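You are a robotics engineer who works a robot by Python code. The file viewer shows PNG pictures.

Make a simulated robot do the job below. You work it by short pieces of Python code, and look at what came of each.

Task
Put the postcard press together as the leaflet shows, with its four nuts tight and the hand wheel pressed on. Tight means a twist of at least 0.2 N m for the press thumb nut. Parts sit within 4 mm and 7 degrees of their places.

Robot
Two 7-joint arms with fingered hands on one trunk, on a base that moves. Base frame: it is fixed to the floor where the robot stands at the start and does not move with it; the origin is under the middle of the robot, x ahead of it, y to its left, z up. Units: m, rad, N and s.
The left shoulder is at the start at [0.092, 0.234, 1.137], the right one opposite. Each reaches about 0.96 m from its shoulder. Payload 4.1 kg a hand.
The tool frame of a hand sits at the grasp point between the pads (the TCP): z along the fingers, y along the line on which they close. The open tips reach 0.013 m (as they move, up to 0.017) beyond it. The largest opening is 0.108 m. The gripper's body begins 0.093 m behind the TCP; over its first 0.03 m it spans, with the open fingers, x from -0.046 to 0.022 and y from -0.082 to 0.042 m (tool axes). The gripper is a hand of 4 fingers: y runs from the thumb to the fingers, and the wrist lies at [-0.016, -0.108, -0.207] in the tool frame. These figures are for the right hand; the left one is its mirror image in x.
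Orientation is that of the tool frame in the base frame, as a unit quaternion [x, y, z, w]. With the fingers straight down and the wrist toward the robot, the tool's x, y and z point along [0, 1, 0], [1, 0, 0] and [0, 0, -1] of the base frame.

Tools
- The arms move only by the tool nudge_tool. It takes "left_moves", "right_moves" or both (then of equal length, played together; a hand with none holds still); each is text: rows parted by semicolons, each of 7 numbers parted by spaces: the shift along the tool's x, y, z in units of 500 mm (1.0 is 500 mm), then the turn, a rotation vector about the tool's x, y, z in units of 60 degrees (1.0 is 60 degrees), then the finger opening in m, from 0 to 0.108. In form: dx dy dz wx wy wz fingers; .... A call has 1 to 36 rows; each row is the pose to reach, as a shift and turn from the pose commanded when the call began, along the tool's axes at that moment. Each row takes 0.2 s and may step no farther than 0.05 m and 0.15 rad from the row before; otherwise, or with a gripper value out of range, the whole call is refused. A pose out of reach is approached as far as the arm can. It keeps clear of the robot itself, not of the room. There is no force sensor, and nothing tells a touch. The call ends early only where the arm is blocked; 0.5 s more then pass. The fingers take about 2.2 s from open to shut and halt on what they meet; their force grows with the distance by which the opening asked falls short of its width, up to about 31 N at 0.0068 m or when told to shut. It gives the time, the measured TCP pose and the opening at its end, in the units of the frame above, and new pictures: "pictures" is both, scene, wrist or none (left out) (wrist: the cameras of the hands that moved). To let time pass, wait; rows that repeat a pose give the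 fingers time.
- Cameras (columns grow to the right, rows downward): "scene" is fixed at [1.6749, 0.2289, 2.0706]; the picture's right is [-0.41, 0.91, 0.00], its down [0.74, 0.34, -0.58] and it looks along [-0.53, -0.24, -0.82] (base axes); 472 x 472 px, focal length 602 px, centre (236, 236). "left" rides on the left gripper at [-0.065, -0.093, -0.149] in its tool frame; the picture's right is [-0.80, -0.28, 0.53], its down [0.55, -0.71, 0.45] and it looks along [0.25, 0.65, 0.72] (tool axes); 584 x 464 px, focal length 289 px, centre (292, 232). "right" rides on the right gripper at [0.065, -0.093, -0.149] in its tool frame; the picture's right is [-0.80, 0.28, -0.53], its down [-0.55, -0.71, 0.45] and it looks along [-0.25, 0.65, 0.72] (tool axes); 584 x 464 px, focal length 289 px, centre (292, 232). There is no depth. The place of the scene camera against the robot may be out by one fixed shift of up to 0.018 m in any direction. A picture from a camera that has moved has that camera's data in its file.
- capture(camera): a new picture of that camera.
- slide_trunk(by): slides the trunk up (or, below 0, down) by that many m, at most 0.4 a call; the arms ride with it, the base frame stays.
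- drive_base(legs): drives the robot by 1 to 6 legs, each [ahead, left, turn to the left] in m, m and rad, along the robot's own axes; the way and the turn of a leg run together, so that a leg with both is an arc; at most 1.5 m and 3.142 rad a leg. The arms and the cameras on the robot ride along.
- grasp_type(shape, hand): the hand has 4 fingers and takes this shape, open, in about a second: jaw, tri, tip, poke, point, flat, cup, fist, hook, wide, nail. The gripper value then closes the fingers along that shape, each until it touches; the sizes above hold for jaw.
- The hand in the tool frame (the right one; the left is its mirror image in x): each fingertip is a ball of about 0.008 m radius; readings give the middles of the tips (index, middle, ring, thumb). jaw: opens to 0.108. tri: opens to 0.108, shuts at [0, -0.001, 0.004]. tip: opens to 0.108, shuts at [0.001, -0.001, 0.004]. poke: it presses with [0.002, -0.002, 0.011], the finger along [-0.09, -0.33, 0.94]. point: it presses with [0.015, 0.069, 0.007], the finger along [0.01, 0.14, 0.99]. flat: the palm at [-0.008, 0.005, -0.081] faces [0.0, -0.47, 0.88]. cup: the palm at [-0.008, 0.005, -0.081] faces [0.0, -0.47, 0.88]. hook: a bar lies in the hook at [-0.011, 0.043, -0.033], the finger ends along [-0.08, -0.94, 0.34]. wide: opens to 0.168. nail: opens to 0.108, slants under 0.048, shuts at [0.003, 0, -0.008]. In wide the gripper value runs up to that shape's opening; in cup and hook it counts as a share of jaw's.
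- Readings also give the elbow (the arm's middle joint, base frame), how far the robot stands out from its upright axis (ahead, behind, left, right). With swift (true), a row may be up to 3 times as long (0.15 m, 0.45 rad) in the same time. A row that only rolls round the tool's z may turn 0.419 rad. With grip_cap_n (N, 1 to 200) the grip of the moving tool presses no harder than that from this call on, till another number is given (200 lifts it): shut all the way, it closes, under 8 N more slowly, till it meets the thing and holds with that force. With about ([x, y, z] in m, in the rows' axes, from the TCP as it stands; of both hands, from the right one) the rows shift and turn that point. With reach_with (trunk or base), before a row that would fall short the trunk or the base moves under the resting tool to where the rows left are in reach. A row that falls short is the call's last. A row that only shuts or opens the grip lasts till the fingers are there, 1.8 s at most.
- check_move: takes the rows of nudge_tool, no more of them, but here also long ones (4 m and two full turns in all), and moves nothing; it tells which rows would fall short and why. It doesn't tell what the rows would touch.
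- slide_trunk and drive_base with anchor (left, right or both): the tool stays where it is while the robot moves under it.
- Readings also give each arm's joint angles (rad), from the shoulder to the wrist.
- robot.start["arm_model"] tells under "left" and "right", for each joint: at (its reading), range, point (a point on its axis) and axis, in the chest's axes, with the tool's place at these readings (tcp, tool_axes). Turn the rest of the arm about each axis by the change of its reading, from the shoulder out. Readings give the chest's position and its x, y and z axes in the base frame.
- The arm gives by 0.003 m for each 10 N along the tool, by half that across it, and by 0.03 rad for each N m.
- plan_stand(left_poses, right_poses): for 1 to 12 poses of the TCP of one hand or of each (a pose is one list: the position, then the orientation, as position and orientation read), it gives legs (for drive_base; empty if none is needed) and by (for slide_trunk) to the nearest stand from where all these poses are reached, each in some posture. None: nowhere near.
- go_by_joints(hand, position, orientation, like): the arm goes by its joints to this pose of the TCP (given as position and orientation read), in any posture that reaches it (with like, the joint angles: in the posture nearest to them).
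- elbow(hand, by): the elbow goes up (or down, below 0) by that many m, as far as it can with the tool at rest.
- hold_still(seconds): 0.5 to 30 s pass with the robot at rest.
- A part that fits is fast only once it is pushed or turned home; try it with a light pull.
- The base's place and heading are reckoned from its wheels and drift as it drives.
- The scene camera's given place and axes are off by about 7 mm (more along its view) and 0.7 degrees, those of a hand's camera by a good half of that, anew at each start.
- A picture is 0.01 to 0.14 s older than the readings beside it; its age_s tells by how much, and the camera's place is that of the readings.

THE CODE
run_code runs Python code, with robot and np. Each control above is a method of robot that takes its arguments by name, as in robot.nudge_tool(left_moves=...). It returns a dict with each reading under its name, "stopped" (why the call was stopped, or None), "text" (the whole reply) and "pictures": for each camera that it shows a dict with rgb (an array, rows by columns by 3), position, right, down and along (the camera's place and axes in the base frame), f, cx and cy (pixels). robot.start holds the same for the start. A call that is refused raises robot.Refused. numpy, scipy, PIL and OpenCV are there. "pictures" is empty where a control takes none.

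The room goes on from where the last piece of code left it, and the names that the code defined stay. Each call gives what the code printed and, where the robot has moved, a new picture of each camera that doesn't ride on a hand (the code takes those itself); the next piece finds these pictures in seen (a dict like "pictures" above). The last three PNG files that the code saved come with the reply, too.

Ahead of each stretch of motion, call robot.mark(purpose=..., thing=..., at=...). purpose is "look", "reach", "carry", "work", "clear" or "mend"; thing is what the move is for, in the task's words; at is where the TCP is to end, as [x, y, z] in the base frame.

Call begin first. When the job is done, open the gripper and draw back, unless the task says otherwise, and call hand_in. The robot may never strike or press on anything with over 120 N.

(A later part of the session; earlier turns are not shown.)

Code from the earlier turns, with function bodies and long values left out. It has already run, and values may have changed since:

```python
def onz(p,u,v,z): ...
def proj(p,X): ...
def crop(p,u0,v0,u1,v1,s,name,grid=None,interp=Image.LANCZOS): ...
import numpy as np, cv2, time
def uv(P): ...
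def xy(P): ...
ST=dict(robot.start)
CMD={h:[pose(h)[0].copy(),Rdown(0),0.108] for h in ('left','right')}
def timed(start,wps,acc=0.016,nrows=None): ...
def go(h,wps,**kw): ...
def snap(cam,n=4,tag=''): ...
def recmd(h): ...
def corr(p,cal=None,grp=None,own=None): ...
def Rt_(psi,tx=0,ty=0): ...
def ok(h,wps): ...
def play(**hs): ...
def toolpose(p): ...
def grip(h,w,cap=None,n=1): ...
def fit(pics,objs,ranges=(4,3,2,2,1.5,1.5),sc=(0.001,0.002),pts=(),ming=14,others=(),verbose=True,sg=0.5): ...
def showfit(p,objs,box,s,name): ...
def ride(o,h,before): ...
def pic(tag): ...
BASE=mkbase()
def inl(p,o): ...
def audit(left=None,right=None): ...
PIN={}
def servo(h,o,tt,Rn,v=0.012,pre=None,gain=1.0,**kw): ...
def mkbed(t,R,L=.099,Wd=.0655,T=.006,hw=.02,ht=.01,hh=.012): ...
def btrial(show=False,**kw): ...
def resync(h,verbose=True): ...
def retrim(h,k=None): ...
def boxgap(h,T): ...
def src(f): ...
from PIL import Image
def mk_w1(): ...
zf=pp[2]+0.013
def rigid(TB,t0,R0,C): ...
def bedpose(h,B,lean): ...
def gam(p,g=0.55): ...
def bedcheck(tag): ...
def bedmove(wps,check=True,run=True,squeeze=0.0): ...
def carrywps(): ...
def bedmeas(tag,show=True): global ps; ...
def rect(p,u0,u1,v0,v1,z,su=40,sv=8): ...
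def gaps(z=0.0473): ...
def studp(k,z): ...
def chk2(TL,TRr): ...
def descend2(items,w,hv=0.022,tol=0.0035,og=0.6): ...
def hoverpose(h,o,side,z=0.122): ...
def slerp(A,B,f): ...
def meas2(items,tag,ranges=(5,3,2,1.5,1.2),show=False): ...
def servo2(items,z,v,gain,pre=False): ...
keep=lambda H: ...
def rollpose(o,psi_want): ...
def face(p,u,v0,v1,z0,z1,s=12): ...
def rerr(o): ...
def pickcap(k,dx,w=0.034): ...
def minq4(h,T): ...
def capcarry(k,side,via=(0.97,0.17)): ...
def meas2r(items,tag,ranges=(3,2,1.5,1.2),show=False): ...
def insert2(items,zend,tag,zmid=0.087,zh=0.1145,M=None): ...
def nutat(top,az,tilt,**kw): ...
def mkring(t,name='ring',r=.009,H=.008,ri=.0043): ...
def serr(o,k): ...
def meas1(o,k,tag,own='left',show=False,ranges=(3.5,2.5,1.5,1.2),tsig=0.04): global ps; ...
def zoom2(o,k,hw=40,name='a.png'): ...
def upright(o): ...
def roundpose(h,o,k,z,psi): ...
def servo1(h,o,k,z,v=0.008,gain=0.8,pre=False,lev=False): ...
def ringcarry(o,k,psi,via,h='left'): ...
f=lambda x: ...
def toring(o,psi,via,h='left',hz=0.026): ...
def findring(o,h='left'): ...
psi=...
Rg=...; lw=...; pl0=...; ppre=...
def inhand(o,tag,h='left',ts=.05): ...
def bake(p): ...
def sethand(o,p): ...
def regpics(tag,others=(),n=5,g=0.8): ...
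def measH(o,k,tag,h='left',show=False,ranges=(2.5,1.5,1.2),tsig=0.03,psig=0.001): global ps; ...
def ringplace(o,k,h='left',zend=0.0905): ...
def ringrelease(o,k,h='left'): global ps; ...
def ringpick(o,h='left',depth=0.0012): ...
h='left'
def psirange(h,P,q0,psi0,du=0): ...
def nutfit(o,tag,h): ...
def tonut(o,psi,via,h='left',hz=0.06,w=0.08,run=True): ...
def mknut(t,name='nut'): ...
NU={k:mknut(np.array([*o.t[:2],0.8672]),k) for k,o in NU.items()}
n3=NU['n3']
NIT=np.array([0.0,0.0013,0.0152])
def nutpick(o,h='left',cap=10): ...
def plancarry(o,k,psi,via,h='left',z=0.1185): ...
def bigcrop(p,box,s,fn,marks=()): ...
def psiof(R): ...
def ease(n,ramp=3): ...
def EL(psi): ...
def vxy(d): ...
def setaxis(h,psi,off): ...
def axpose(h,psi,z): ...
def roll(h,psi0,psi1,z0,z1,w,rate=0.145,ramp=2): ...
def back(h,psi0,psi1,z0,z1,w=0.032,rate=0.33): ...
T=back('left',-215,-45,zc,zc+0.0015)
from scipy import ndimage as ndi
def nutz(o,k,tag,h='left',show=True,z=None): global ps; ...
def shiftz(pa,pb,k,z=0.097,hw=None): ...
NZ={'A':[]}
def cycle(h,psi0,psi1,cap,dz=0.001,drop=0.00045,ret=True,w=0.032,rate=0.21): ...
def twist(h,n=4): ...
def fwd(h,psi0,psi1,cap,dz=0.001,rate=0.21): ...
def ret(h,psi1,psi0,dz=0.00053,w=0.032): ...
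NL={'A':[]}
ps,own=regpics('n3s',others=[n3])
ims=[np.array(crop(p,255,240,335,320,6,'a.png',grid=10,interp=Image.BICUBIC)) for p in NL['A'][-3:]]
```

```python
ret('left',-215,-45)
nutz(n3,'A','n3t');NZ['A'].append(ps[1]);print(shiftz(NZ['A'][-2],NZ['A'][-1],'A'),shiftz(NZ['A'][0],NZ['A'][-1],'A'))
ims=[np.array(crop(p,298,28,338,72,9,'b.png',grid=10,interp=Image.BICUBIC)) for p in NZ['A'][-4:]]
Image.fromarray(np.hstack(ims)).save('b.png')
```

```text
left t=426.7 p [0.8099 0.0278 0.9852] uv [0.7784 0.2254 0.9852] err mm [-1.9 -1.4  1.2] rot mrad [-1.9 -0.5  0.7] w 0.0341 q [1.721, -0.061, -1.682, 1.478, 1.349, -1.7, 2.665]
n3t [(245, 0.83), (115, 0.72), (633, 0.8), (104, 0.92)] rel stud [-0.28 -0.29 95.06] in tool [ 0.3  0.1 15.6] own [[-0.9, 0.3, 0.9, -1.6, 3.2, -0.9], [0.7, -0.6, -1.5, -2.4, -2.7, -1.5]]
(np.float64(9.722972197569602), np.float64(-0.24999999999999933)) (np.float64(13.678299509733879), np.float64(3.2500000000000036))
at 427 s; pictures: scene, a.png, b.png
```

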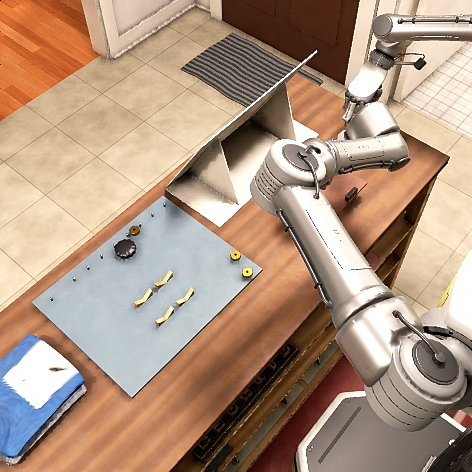

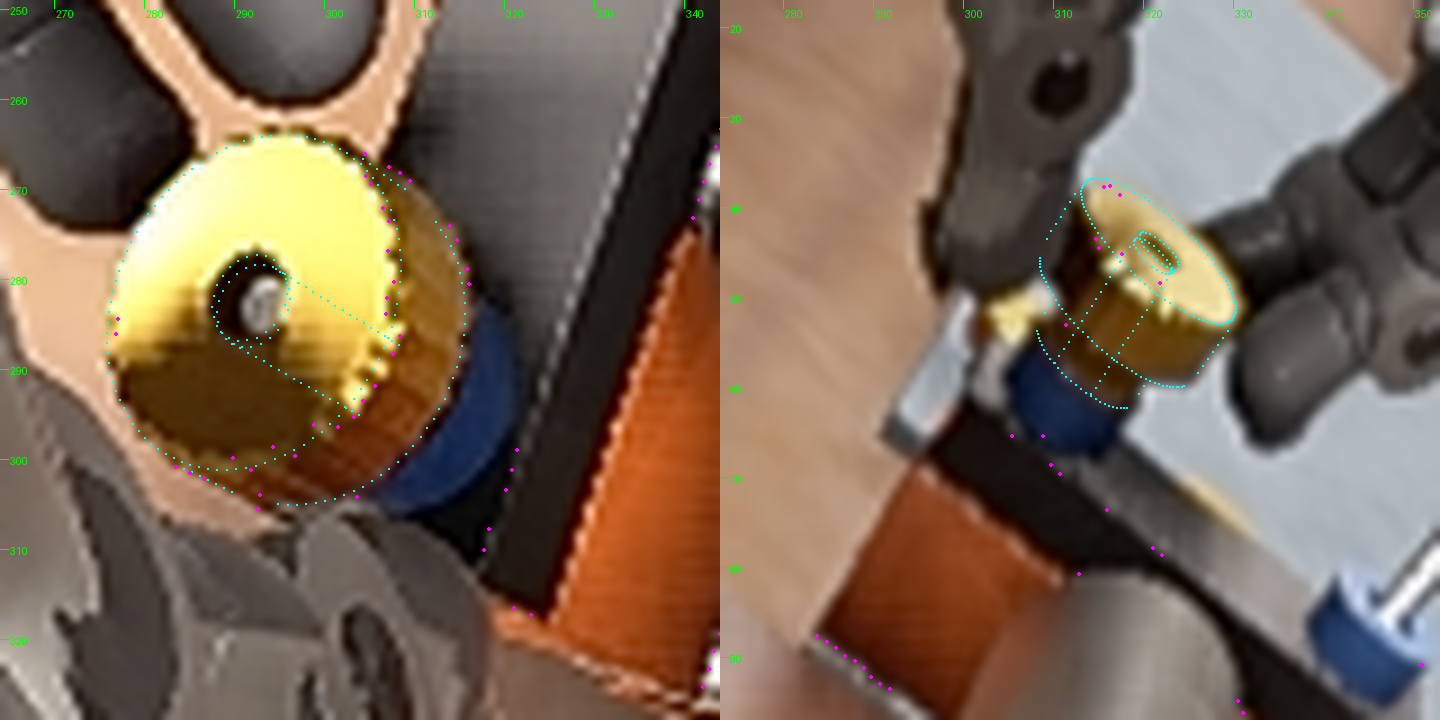

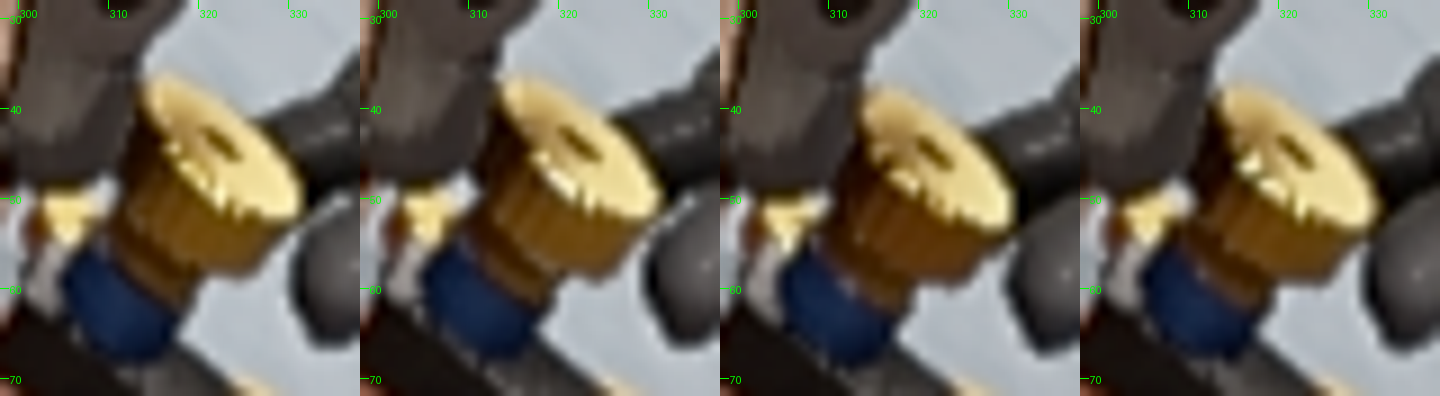

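```python
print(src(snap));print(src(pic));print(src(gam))
def unwrapnut(p,o0,k,h='left',rr=0.0122,n=360):
    o=mknut(o0.t.copy(),'tmp');o.R=BASE.R.copy();o.sig=np.array([.002,.002,.0003,1e-4,1e-4,1e-4])
    fit([p],[o],ranges=(4,3,2,1.5,1.2),sc=(1e-5,1e-5),verbose=False);c=corr(p)
    th=np.arange(n)*2*np.pi/n;rows=[]
    for r,z in [(r,0.016) for r in np.arange(0.010,0.0122,0.0003)]+[(rr,z) for z in np.arange(0.016,0.006,-0.0004)]:
        P=o.t+np.c_[r*np.cos(th),r*np.sin(th),0*th+z]@BASE.R.T;U=proj(c,P)-0.5
        rows.append(np.stack([ndi.map_coordinates(p['rgb'][...,j].astype(float),U.T[::-1],order=3) for j in range(3)],-1))
    d=uv(c['position']-o.t);return np.clip(np.array(rows),0,255),np.degrees(np.arctan2(d[1],d[0]))
tags=['n3m','n3n','n3o0','n3o1','n3p0','n3p1','n3r','n3t'];UW=[]
for tg in tags:
    U,a0=unwrapnut(gam(pic('L'+tg),0.8),n3,'A');UW.append(U)
print(a0)
i0=int(a0)-90;im=np.vstack([np.pad(np.roll(U,-i0,1)[:,:180],((0,1),(0,0),(0,0))) for U in UW]).astype(np.uint8)
Image.fromarray(im).resize((180*7,im.shape[0]*4),Image.BICUBIC).save('a.png')
```

```text
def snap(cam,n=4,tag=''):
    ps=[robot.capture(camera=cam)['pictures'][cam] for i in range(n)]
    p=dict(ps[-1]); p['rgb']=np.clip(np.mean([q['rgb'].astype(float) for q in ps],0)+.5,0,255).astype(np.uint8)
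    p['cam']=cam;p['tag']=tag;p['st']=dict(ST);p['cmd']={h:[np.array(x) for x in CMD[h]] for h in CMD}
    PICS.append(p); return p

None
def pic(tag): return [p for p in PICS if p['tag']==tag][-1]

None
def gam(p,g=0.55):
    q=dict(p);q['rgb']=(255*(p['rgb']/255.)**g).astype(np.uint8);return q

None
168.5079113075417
at 427 s; pictures: a.png
```

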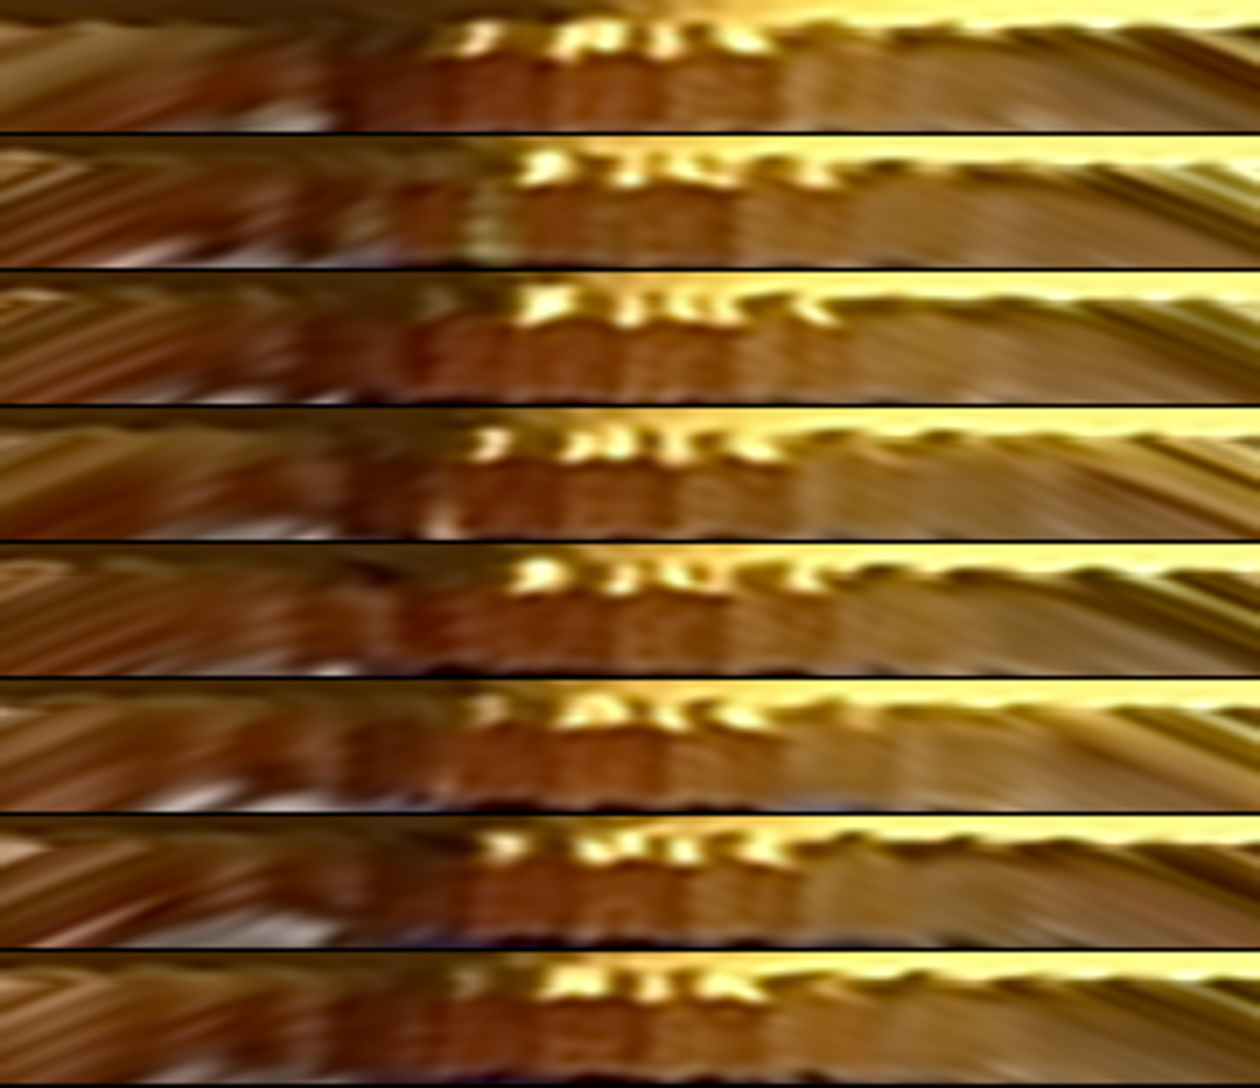

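```python
def basepose(ps):
    return [np.round(p['own']*1000,1).tolist() if 'own' in p else None for p in ps]
pa=gam(snap('right',4,'Rpre'),0.8)
fwd('left',-45,-135,20,dz=0.0004,rate=0.14)
pf=gam(snap('left',4,'Lt1'),0.8);e1=twist('left');
ps,own=regpics('n3u',others=[n3]);print(own)
crop(pf,255,240,335,320,9,'a.png',grid=10,interp=Image.BICUBIC)
```

```text
left t=431.0 p [0.8118 0.0252 0.9859] uv [0.7809 0.2234 0.9859] err mm [ 0.4 -2.7  2.3] rot mrad [-6.4 -3.2  4.6] w 0.0146 q [1.737, 0.307, -1.922, 1.841, 0.702, -0.744, 1.649]
   twist mrad [-5.  -1.3  3.2] pos [ 0.9 -1.1  1.1] tips [[-10.0, 16.8, 4.4], [9.7, 11.3, 2.6], [0.0, -17.3, 2.4]]
[[-2.1, 0.8, -2.3, -6.8, -0.8, -1.2], [0.8, -1.2, -1.1, -2.1, -2.7, -1.8]]
at 431 s; pictures: scene, a.png
```

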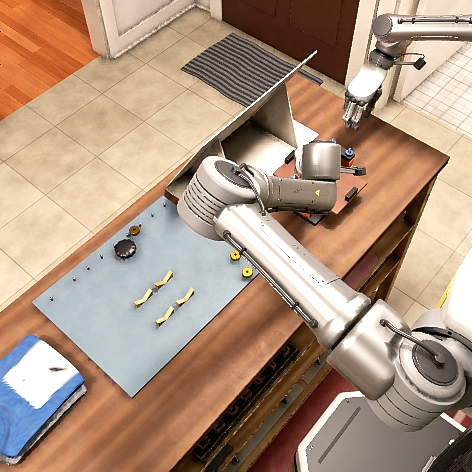

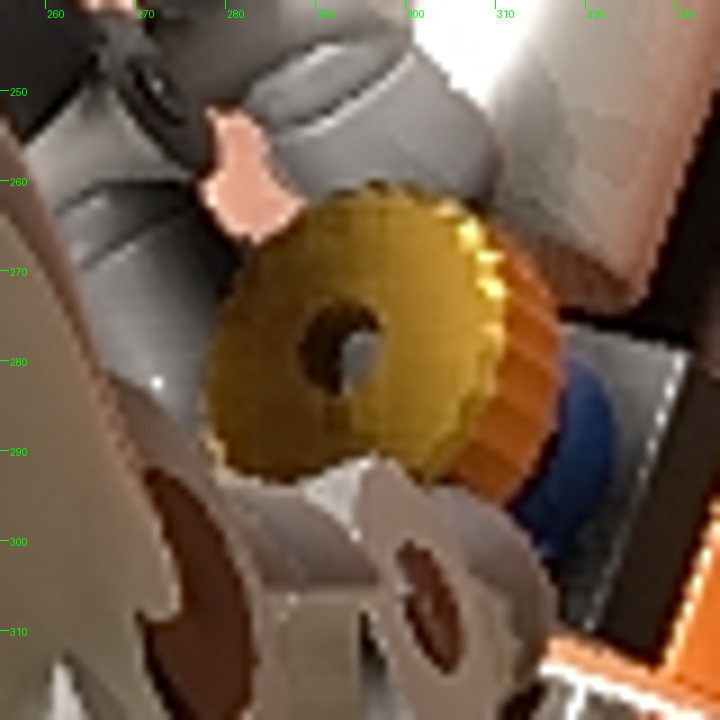

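```python
U1,a1=unwrapnut(ps[0],n3,'A');pR1=ps[1]
z=CMD['left'][0][2];play(left=roll('left',-135,-176,z,z,0.0,rate=0.14),grip_cap_n=20)
e,p_=twist('left');print('   twist mrad',e.round(1),'pos',uv(p_).round(1),'tips',(np.array(ST['left_fingertips'])[[0,1,3]]*1000).round(1).tolist())
ps,own=regpics('n3v',others=[n3]);print(own)
U2,a2=unwrapnut(ps[0],n3,'A');print(a1,a2)
def showuw(Us,a,name='a.png',span=200):
    i0=int(a)-span//2;im=np.vstack([np.pad(np.roll(U,-i0,1)[:,:span],((0,1),(0,0),(0,0))) for U in Us]).astype(np.uint8)
    Image.fromarray(im).resize((span*7,im.shape[0]*5),Image.BICUBIC).save(name)
showuw([U1,U2],(a1+a2)/2)
ims=[np.array(crop(p,298,28,338,72,12,'b.png',grid=10,interp=Image.BICUBIC)) for p in (pa,pR1,ps[1])]
Image.fromarray(np.hstack(ims)).save('b.png')
crop(ps[0],255,240,335,320,9,'c.png',grid=10,interp=Image.BICUBIC)
```

```text
left t=432.9 p [0.8099 0.0211 0.9831] uv [0.78   0.2189 0.9831] err mm [-1.5 -6.1 -0.5] rot mrad [-5.6  0.5  9.3] w 0.0132 q [1.925, 0.255, -2.206, 1.674, 0.862, 0.042, 1.08]
   twist mrad [-3.7  2.8  9.6] pos [ 1.1 -3.3  0.2] tips [[-8.9, 18.0, 3.9], [10.4, 9.1, 3.3], [-0.2, -15.0, 1.5]]
[[-1.9, 0.1, -1.6, -8.2, 3.5, -2.4], [1.2, -0.9, -1.8, -1.4, -3.5, -2.6]]
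77.81195593835761 35.7103065150035
at 433 s; pictures: scene, a.png, b.png, c.png
```

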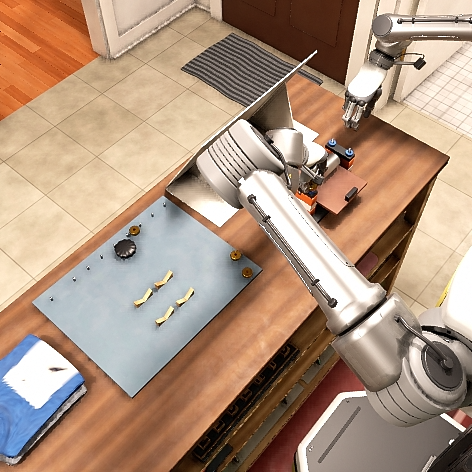

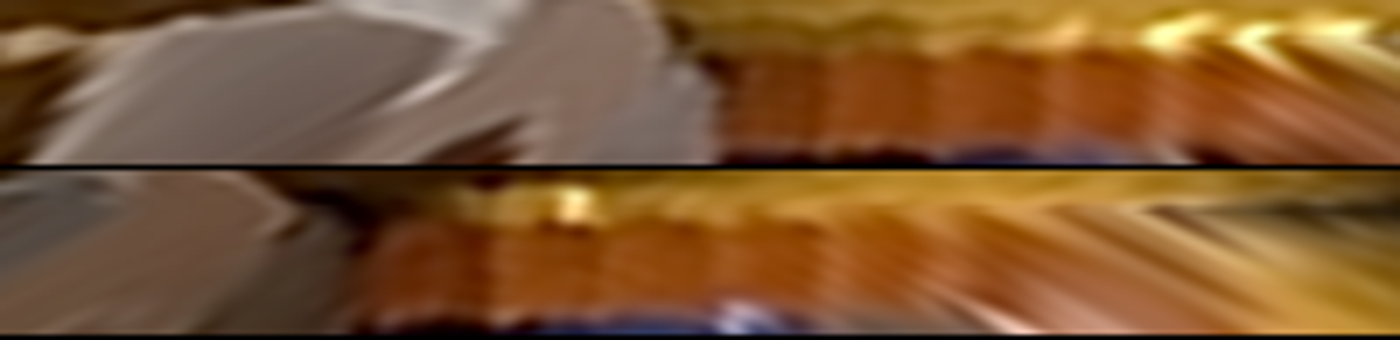

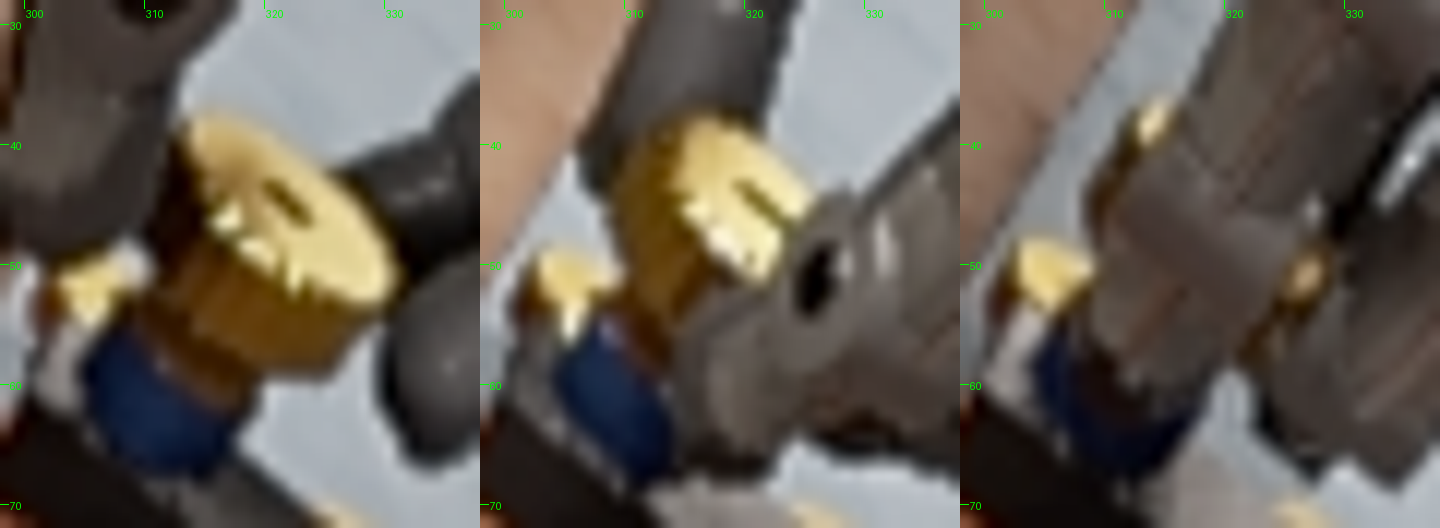

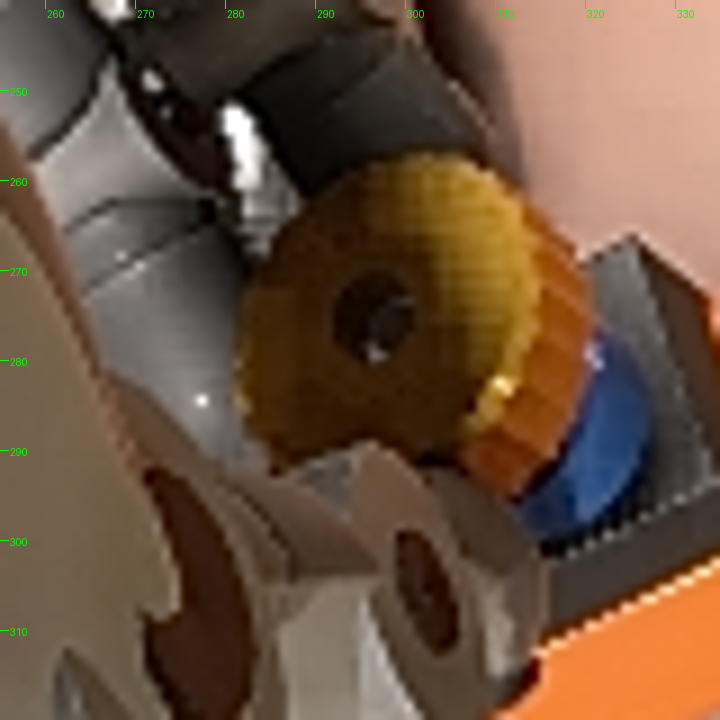

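```python
for o in NU: print(o.name,uv(o.t))
print([uv(o.t).round(4) if hasattr(o,'t') else o for o in PIN])
n4=[o for o in NU if o.name=='n4'][0]
h='left';pl0=CMD[h][0];psi=-90;Rg=Rt_(psi);ppre=n4.t+[0,0,0.06];zf=1.025
lw=[dict(p=pl0+[0,0,0.0005],w=0.036,v=0.004),dict(p=np.array([pl0[0],pl0[1],zf]),v=0.02,r=0.012),dict(p=xy([1.0,0.16,zf]),R=slerp(CMD[h][1],Rg,0.6),r=0.08,w=0.05),dict(p=ppre+[0,0,0.03],R=Rg,r=0.025,w=0.06),dict(p=ppre,v=0.018)]
T=timed(CMD[h],lw[1:]);print(len(T),'min q4 %.2f box %.3f'%(minq4(h,T),boxgap(h,T)));audit(left=T);print(ok(h,lw[1:]))
```

```text
Traceback (most recent call last):
  File "code197", line 1, in <module>
    for o in NU: print(o.name,uv(o.t))
                       ^^^^^^
AttributeError: 'str' object has no attribute 'name'
at 433 s; pictures: none, as the robot has not moved
```

```python
for k,o in NU.items(): print(k,uv(o.t))
print(type(PIN),[uv(o.t).round(4) if hasattr(o,'t') else o for o in (PIN.values() if isinstance(PIN,dict) else PIN)] if not hasattr(PIN,'t') else (uv(PIN.t),PIN.cyls))
n4=NU['n4']
h='left';pl0=CMD[h][0];psi=-90;Rg=Rt_(psi);ppre=n4.t+[0,0,0.06];zf=1.025
lw=[dict(p=np.array([pl0[0],pl0[1],zf]),v=0.02,r=0.012),dict(p=xy([1.0,0.16,zf]),R=slerp(CMD[h][1],Rg,0.6),r=0.08,w=0.05),dict(p=ppre+[0,0,0.03],R=Rg,r=0.025,w=0.06),dict(p=ppre,v=0.018)]
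T=timed([CMD[h][0],CMD[h][1],0.036],lw);print(len(T),'min q4 %.2f box %.3f'%(minq4(h,T),boxgap(h,T)));audit(left=T);print(ok(h,lw))
```

```text
n1 [1.0126 0.2238 0.8672]
n2 [0.9941 0.1719 0.8672]
n3 [0.7771 0.225  0.9693]
n4 [ 1.0984 -0.0639  0.8672]
<class 'dict'> [array([ 0.9461, -0.3093,  0.8798]), array([ 0.9861, -0.3201,  0.8796]), array([ 1.0268, -0.3317,  0.879 ]), array([ 1.067 , -0.342 ,  0.8808]), array([ 1.1078, -0.3541,  0.8792]), array([ 1.1479, -0.3646,  0.8794]), array([ 1.1884, -0.3756,  0.8789]), array([ 1.2286, -0.3863,  0.8803])]
17 min q4 1.20 box 0.054
left ik err 0.0002 margin 0.32 end q [ 1.32  0.57 -1.64  1.2   0.9  -0.81  1.3 ] leaflet gap 0.055
right ik err 0.0000 margin 0.53 end q [ 0.71  1.27 -0.74  1.39  2.06 -1.33 -1.37] leaflet gap 0.099
arm gap 0.166
17 rows; every row is in reach
left fingertips at the last pose, as now bent (base frame): [[1.036, -0.347, 0.922], [1.056, -0.342, 0.924], [1.077, -0.334, 0.998], [1.052, -0.318, 0.925]]
True
at 433 s; pictures: scene
```

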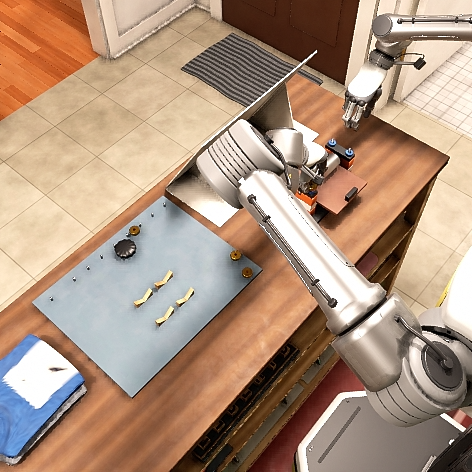

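```python
robot.mark(purpose='clear',thing='thumb nut',at=(pl0+[0,0,0.04]).tolist())
play(left=[(CMD[h][0],CMD[h][1],0.036)]);print('after release',twist('left'))
robot.mark(purpose='reach',thing='thumb nut',at=(n4.t+[0,0,0.015]).tolist())
play(left=timed(CMD[h],lw));resync(h)
p=nutfit(n4,'n4a','left');showfit(p,[n4],(250,230,450,400),5,'a.png')
Image.fromarray(p['rgb']).resize((1168,928),Image.LANCZOS).save('b.png')
```

```text
left t=434.4 p [0.8104 0.0258 0.9842] uv [0.7794 0.2236 0.9842] err mm [-1.  -1.4  0.6] rot mrad [-1.5 -1.3  0.8] w 0.0376 q [1.927, 0.251, -2.208, 1.676, 0.862, 0.049, 1.079]
after release (array([-3.883 ,  1.3686,  2.408 ]), array([-0.7947,  0.1998,  1.6235]))
left t=438.3 p [ 1.0488 -0.3317  0.9283] uv [ 1.0981 -0.0646  0.9283] err mm [-0.4 -0.6  1.1] rot mrad [-6.   0.7  3.1] w 0.0582 q [1.529, 0.546, -2.058, 1.236, 1.016, -0.592, 1.546]
left cam-derived minus cmd mm [-0.7 -0.3  1.2] mrad [-6.5  0.   4. ]
n4a (115, np.float64(0.7652173913043478)) [ 1.0992 -0.0642  0.8688] in tool [ 1.5 -0.5 59.6]
at 438 s; pictures: scene, a.png, b.png
```

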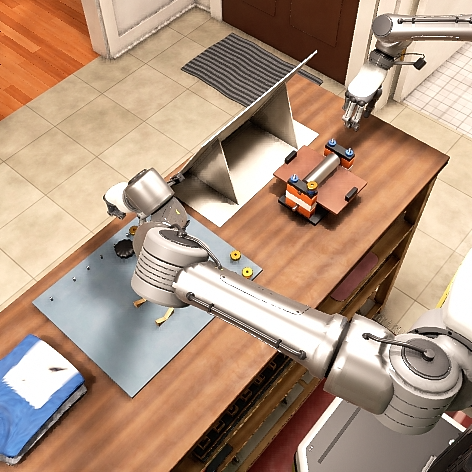

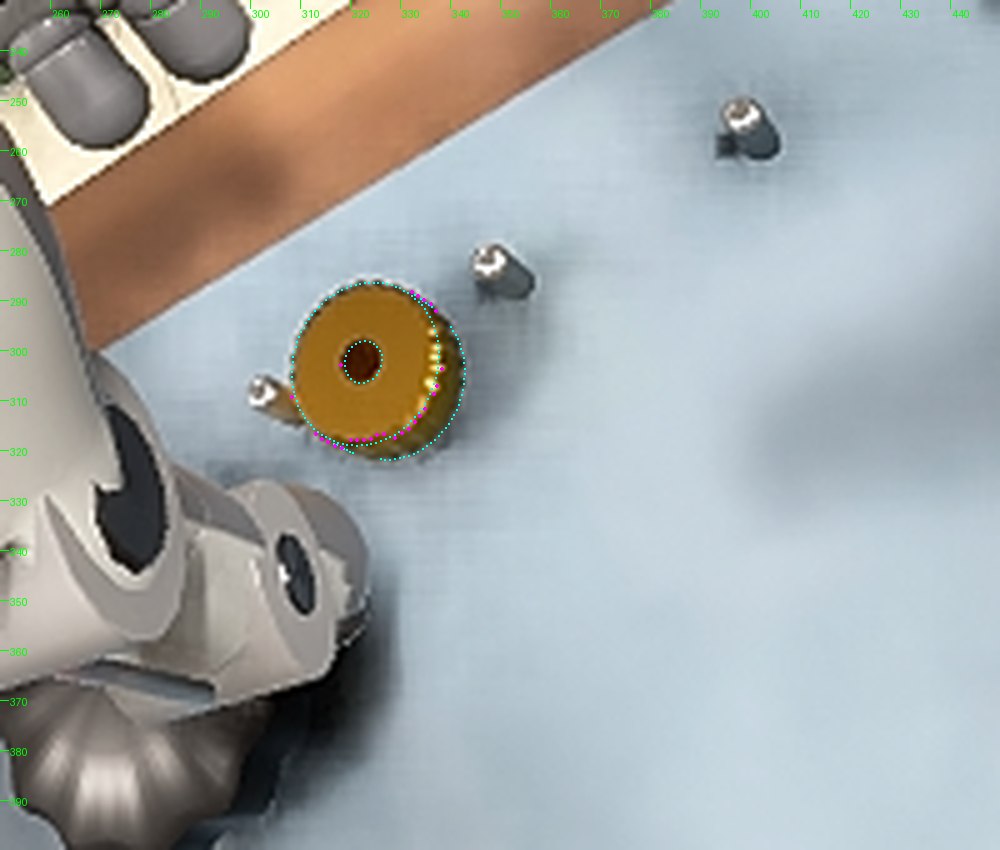

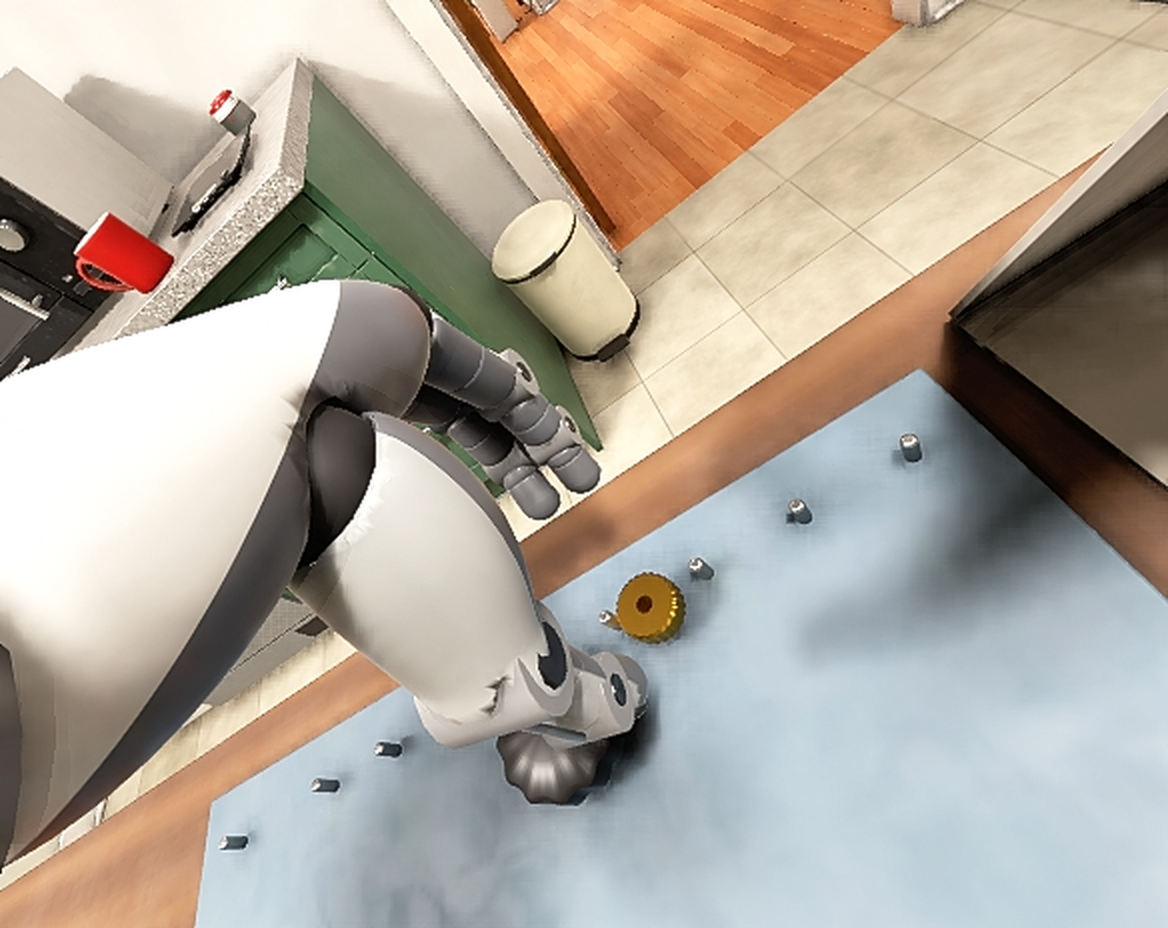

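```python
c=corr(p);pg=[uv(onz(c,u,v,0.8795)) for u,v in((347.5,282),(302.2,308))];print(pg,uv(n4.t))
nu=uv(n4.t)
for psi in (-110,-100,-95,-90,-85,-80,-70):
    R=Rt_(psi);res=[]
    for ty in (0.0152,0.020,0.026):
        for tx in(-0.0098,0.0098):
            q=nu+uv(R@np.array([tx,ty,0]));res.append(min(np.linalg.norm((q-g)[:2]) for g in pg))
    print(psi,(np.array(res)*1000).round(1))
```

```text
[array([ 1.0767, -0.0706,  0.8795]), array([ 1.1184, -0.0716,  0.8795])] [ 1.0992 -0.0642  0.8688]
-110 [ 9.2 18.3 11.1 22.4 15.3 27.8]
-100 [12.3 15.3 14.9 19.1 19.4 24.4]
-95 [13.8 13.8 16.8 17.4 21.4 22.6]
-90 [15.4 12.2 18.6 15.7 23.3 20.8]
-85 [17.  10.6 20.4 14.  25.3 19.1]
-80 [18.6  9.1 22.1 12.2 27.2 17.3]
-70 [21.6  6.  25.5  8.6 28.2 13.7]
at 438 s; pictures: none, as the robot has not moved
```

```python
def nutpick(o,h='left',cap=10,psi=None,first=True):
    if first: p=nutfit(o,o.name+'b',h)
    t,R=recmd(h);o.t[2]=0.5*(o.t[2]+0.8675);Rg=CMD[h][1] if psi is None else Rt_(psi);Rn=Rg@CMD[h][1].T@R
    nit=NIT*np.array([1 if h=='left' else -1,1,1]);d=(o.t-Rn@nit)-t;d[:2]*=0.85
    p0=CMD[h][0];go(h,[dict(p=p0+d+[0,0,0.02],R=Rg,v=0.012,r=0.006,w=0.04),dict(p=p0+d,v=0.007,w=0.037)]);resync(h)
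    p=nutfit(o,o.name+'c',h);t,R=toolpose(p);e=(o.t-t)@R-nit
    if inl(p,o)[1]<0.45 or np.abs(e[:2]).max()>0.0035 or abs(e[2])>0.0035: showfit(p,[o],(230,210,360,340),7,'a.png');return False
    if abs(e[2])>0.002 or abs(e[0])>0.0022: go(h,[dict(p=CMD[h][0]+R@e*0.7,v=0.004)])
    grip(h,0.0,cap,n=3);p=nutfit(o,o.name+'d',h);showfit(p,[o],(230,210,360,340),7,'a.png');sethand(o,p);return True
print(nutpick(n4,'left',10,psi=-95,first=False))
```

```text
left t=440.0 p [ 1.0483 -0.3307  0.8834] uv [ 1.0974 -0.0637  0.8834] err mm [-2.6 -0.4  1.3] rot mrad [-1.6  2.3 -0.7] w 0.0344 q [1.445, 0.503, -2.077, 1.138, 0.967, -0.478, 1.496]
left cam-derived minus cmd mm [-2.4  0.1  0.9] mrad [-5.7  3.7 -0.4]
n4c (86, np.float64(0.7441860465116279)) [ 1.099  -0.0636  0.8686] in tool [ 1.8  0.8 14.5]
left t=441.9 p [ 1.0482 -0.3306  0.8835] uv [ 1.0973 -0.0636  0.8835] err mm [-2.7 -0.3  1.4] rot mrad [-1.6  2.3 -0.7] w 0.0179 q [1.445, 0.503, -2.077, 1.14, 0.965, -0.478, 1.497]
tips [[-0.0108, 0.0139, 0.0046], [0.0096, 0.0173, 0.0037], [0.0276, -0.0056, -0.0694], [0.0005, -0.0171, 0.0035]]
n4d (60, np.float64(0.7666666666666667)) [ 1.099  -0.0626  0.8689] in tool [ 1.9 -0.2 14.3]
True
at 442 s; pictures: scene, a.png
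```

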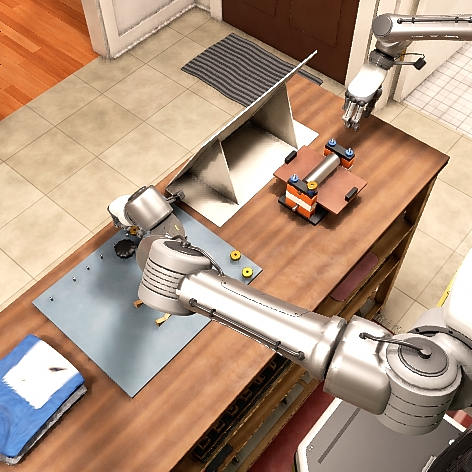

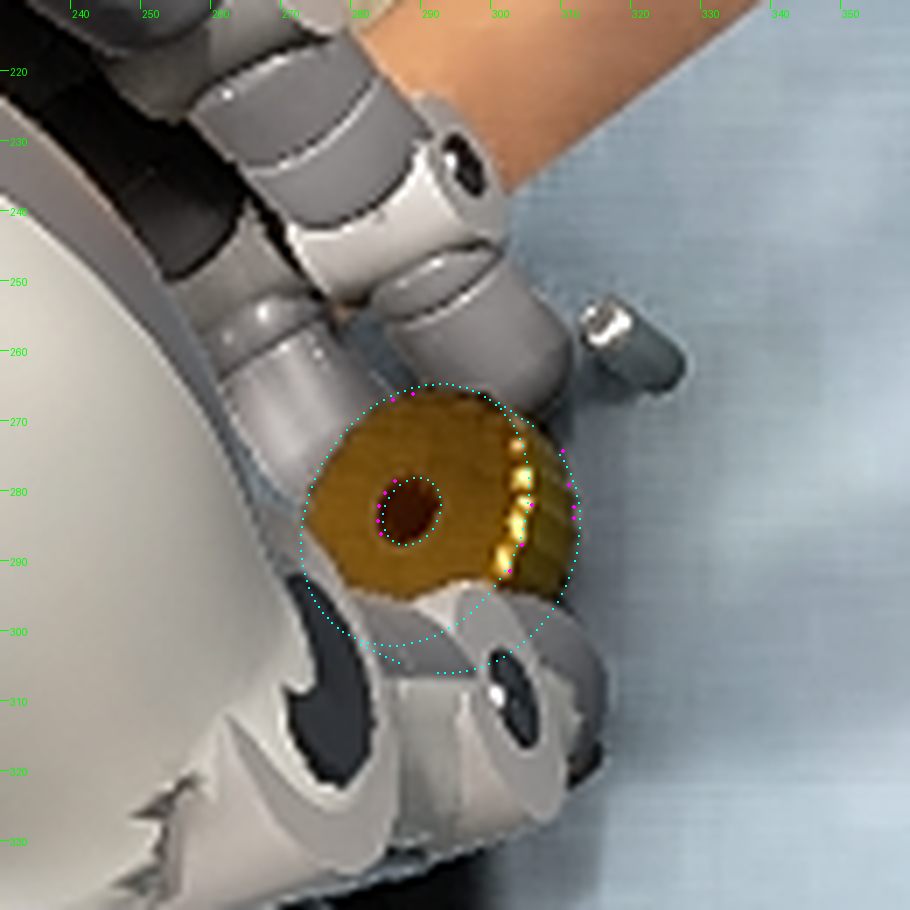

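```python
n4.t=n4.t+CMD['left'][1]@np.array([0.0004,0.0007,0.0015]);n4.tool=(n4.tool[0]+np.array([0.0004,0.0007,0.0015]),n4.tool[1])
T=plancarry(n4,'B',-42,(1.0,0.17),z=0.115)
```

```text
17 min q4 1.13 box 0.062
left ik err 0.0001 margin 0.29 end q [ 1.83 -0.11 -1.8   1.25  1.51 -1.56  2.53] leaflet gap 0.054
right ik err 0.0000 margin 0.53 end q [ 0.71  1.26 -0.74  1.37  2.05 -1.33 -1.38] leaflet gap 0.099
arm gap 0.120
17 rows; every row is in reach
left fingertips at the last pose, as now bent (base frame): [[0.795, -0.04, 1.0], [0.812, -0.032, 1.0], [0.814, -0.003, 1.073], [0.786, -0.009, 1.001]]
True
at 442 s; pictures: scene
```

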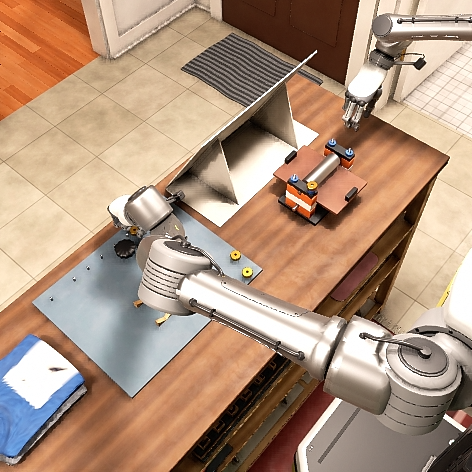

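```python
robot.mark(purpose='carry',thing='thumb nut',at=(studp('B',0.0985)+[0,0,0.016]).tolist())
b=recmd('left');play(left=T);ride(n4,'left',b);resync('left')
ps=measH(n4,'B','n4e','left',show=True)
```

```text
left t=445.8 p [ 0.7943 -0.0223  1.0012] uv [0.7755 0.173  1.0012] err mm [-1.6 -0.6 -2.8] rot mrad [ 3.8  1.2 -3.6] w 0.0178 q [1.752, -0.091, -1.705, 1.271, 1.398, -1.653, 2.532]
left cam-derived minus cmd mm [-1.2  0.1 -1.8] mrad [ 1.6 -1.1 -2. ]
n4e [(286, 0.71), (49, 0.94), (631, 0.83), (26, 0.38)] rel stud [ -0.5   2.  110.1] tilt [2.9 0.1] slip [ 0.4 -0.4 -0.3]
at 446 s; pictures: scene, a.png
```

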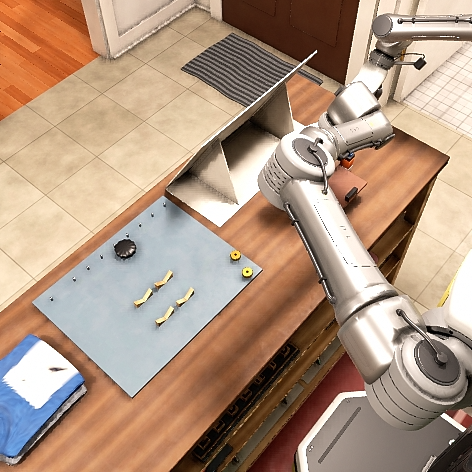

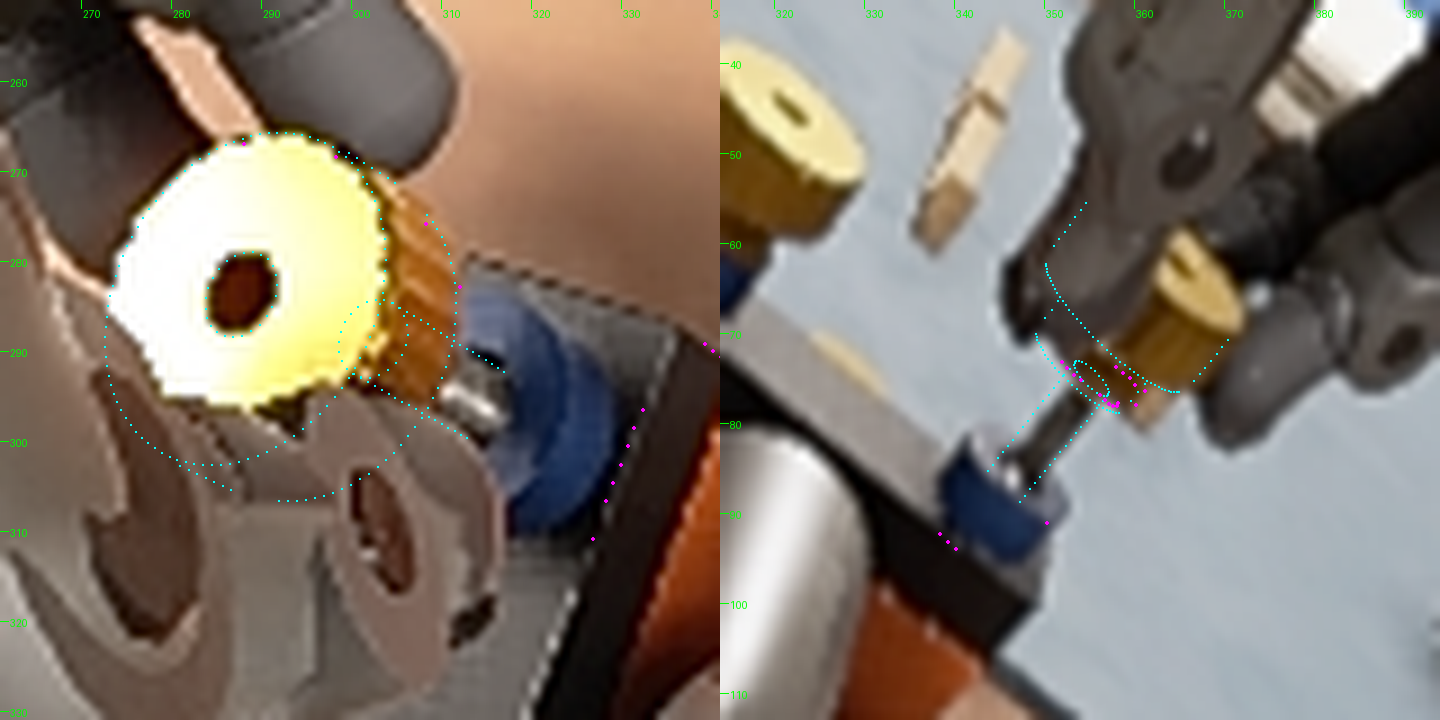

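```python
servo1('left',n4,'B',0.1095,v=0.004,gain=0.9);resync('left')
ps=measH(n4,'B','n4f','left',show=True)
```

```text
left t=446.3 p [ 0.7947 -0.0248  1.0016] uv [0.7765 0.1707 1.0016] err mm [-1.2 -1.2 -1.7] rot mrad [ 1.3  2.5 -3.6] w 0.0171 q [1.752, -0.087, -1.707, 1.265, 1.395, -1.649, 2.527]
left cam-derived minus cmd mm [-0.6 -1.3 -1.8] mrad [-0.1 -1.7 -3.3]
n4f [(277, 0.78), (50, 0.84), (630, 0.85), (29, 0.86)] rel stud [  0.5  -1.2 110.5] tilt [ 3.4 -0.6] slip [0.7 0.6 1.8]
at 446 s; pictures: scene, a.png
```

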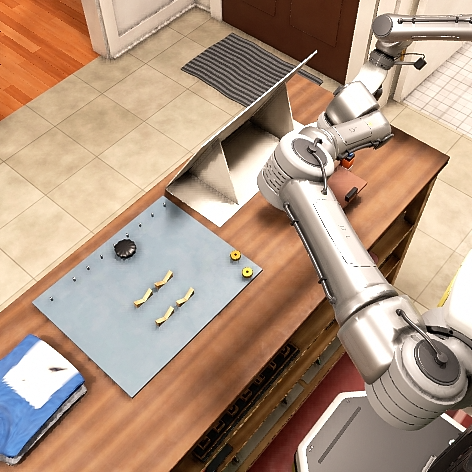

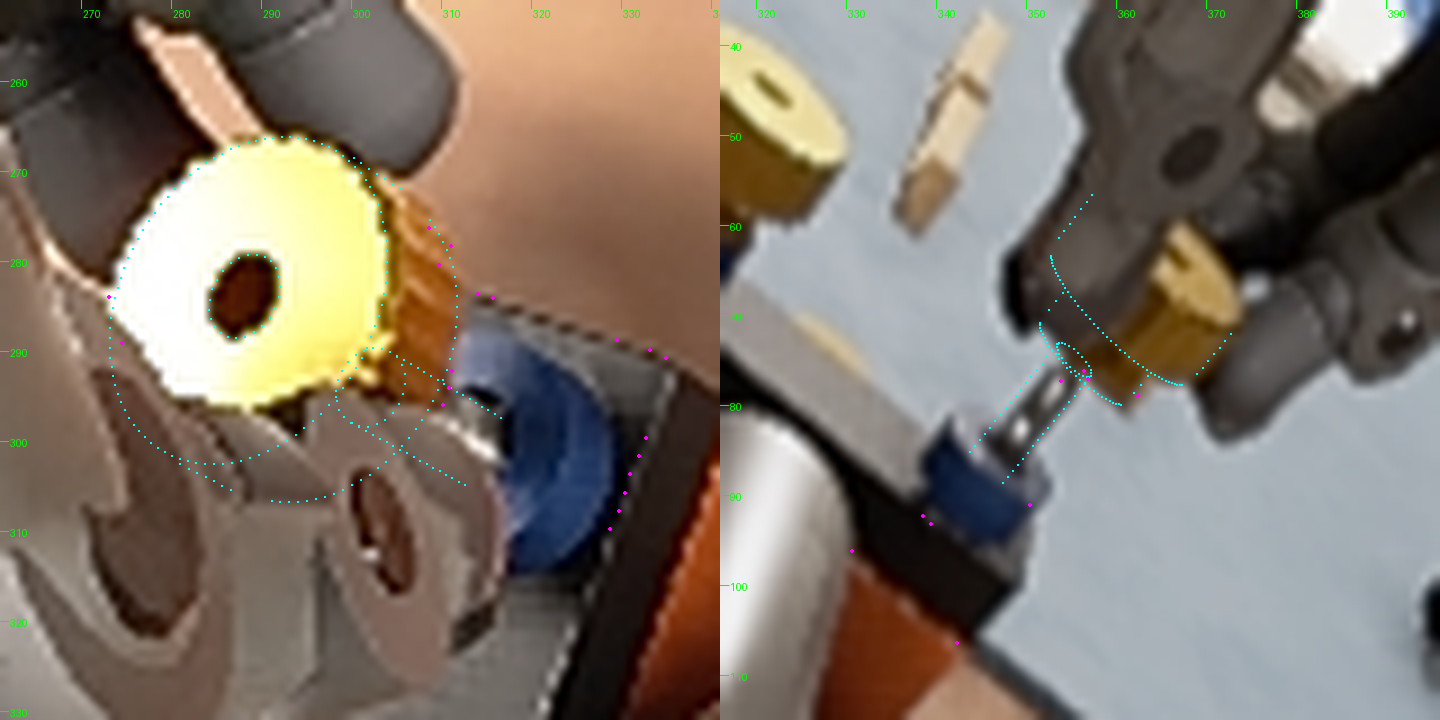

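```python
b=recmd('left');p0=CMD['left'][0].copy();d=vxy([-0.0003,0.0008,0])
go('left',[dict(p=p0+d+[0,0,-0.0015],v=0.002),dict(p=p0+d+[0,0,-0.0068],v=0.002)]);ride(n4,'left',b);resync('left')
ps=measH(n4,'B','n4g','left',show=True,psig=0.0015)
```

```text
left t=447.6 p [ 0.795  -0.0236  0.9964] uv [0.7765 0.172  0.9964] err mm [-0.8 -0.9 -0.1] rot mrad [ 1.3  2.5 -3.6] w 0.0171 q [1.744, -0.093, -1.712, 1.262, 1.389, -1.646, 2.529]
left cam-derived minus cmd mm [-1.3 -1.4  0. ] mrad [-3.2 -0.2 -4.3]
n4g [(272, 0.81), (49, 0.86), (626, 0.83), (28, 0.89)] rel stud [  0.9  -0.4 105.7] tilt [ 2.8 -0.9] slip [0.5 0.2 0.3]
at 448 s; pictures: scene, a.png
```

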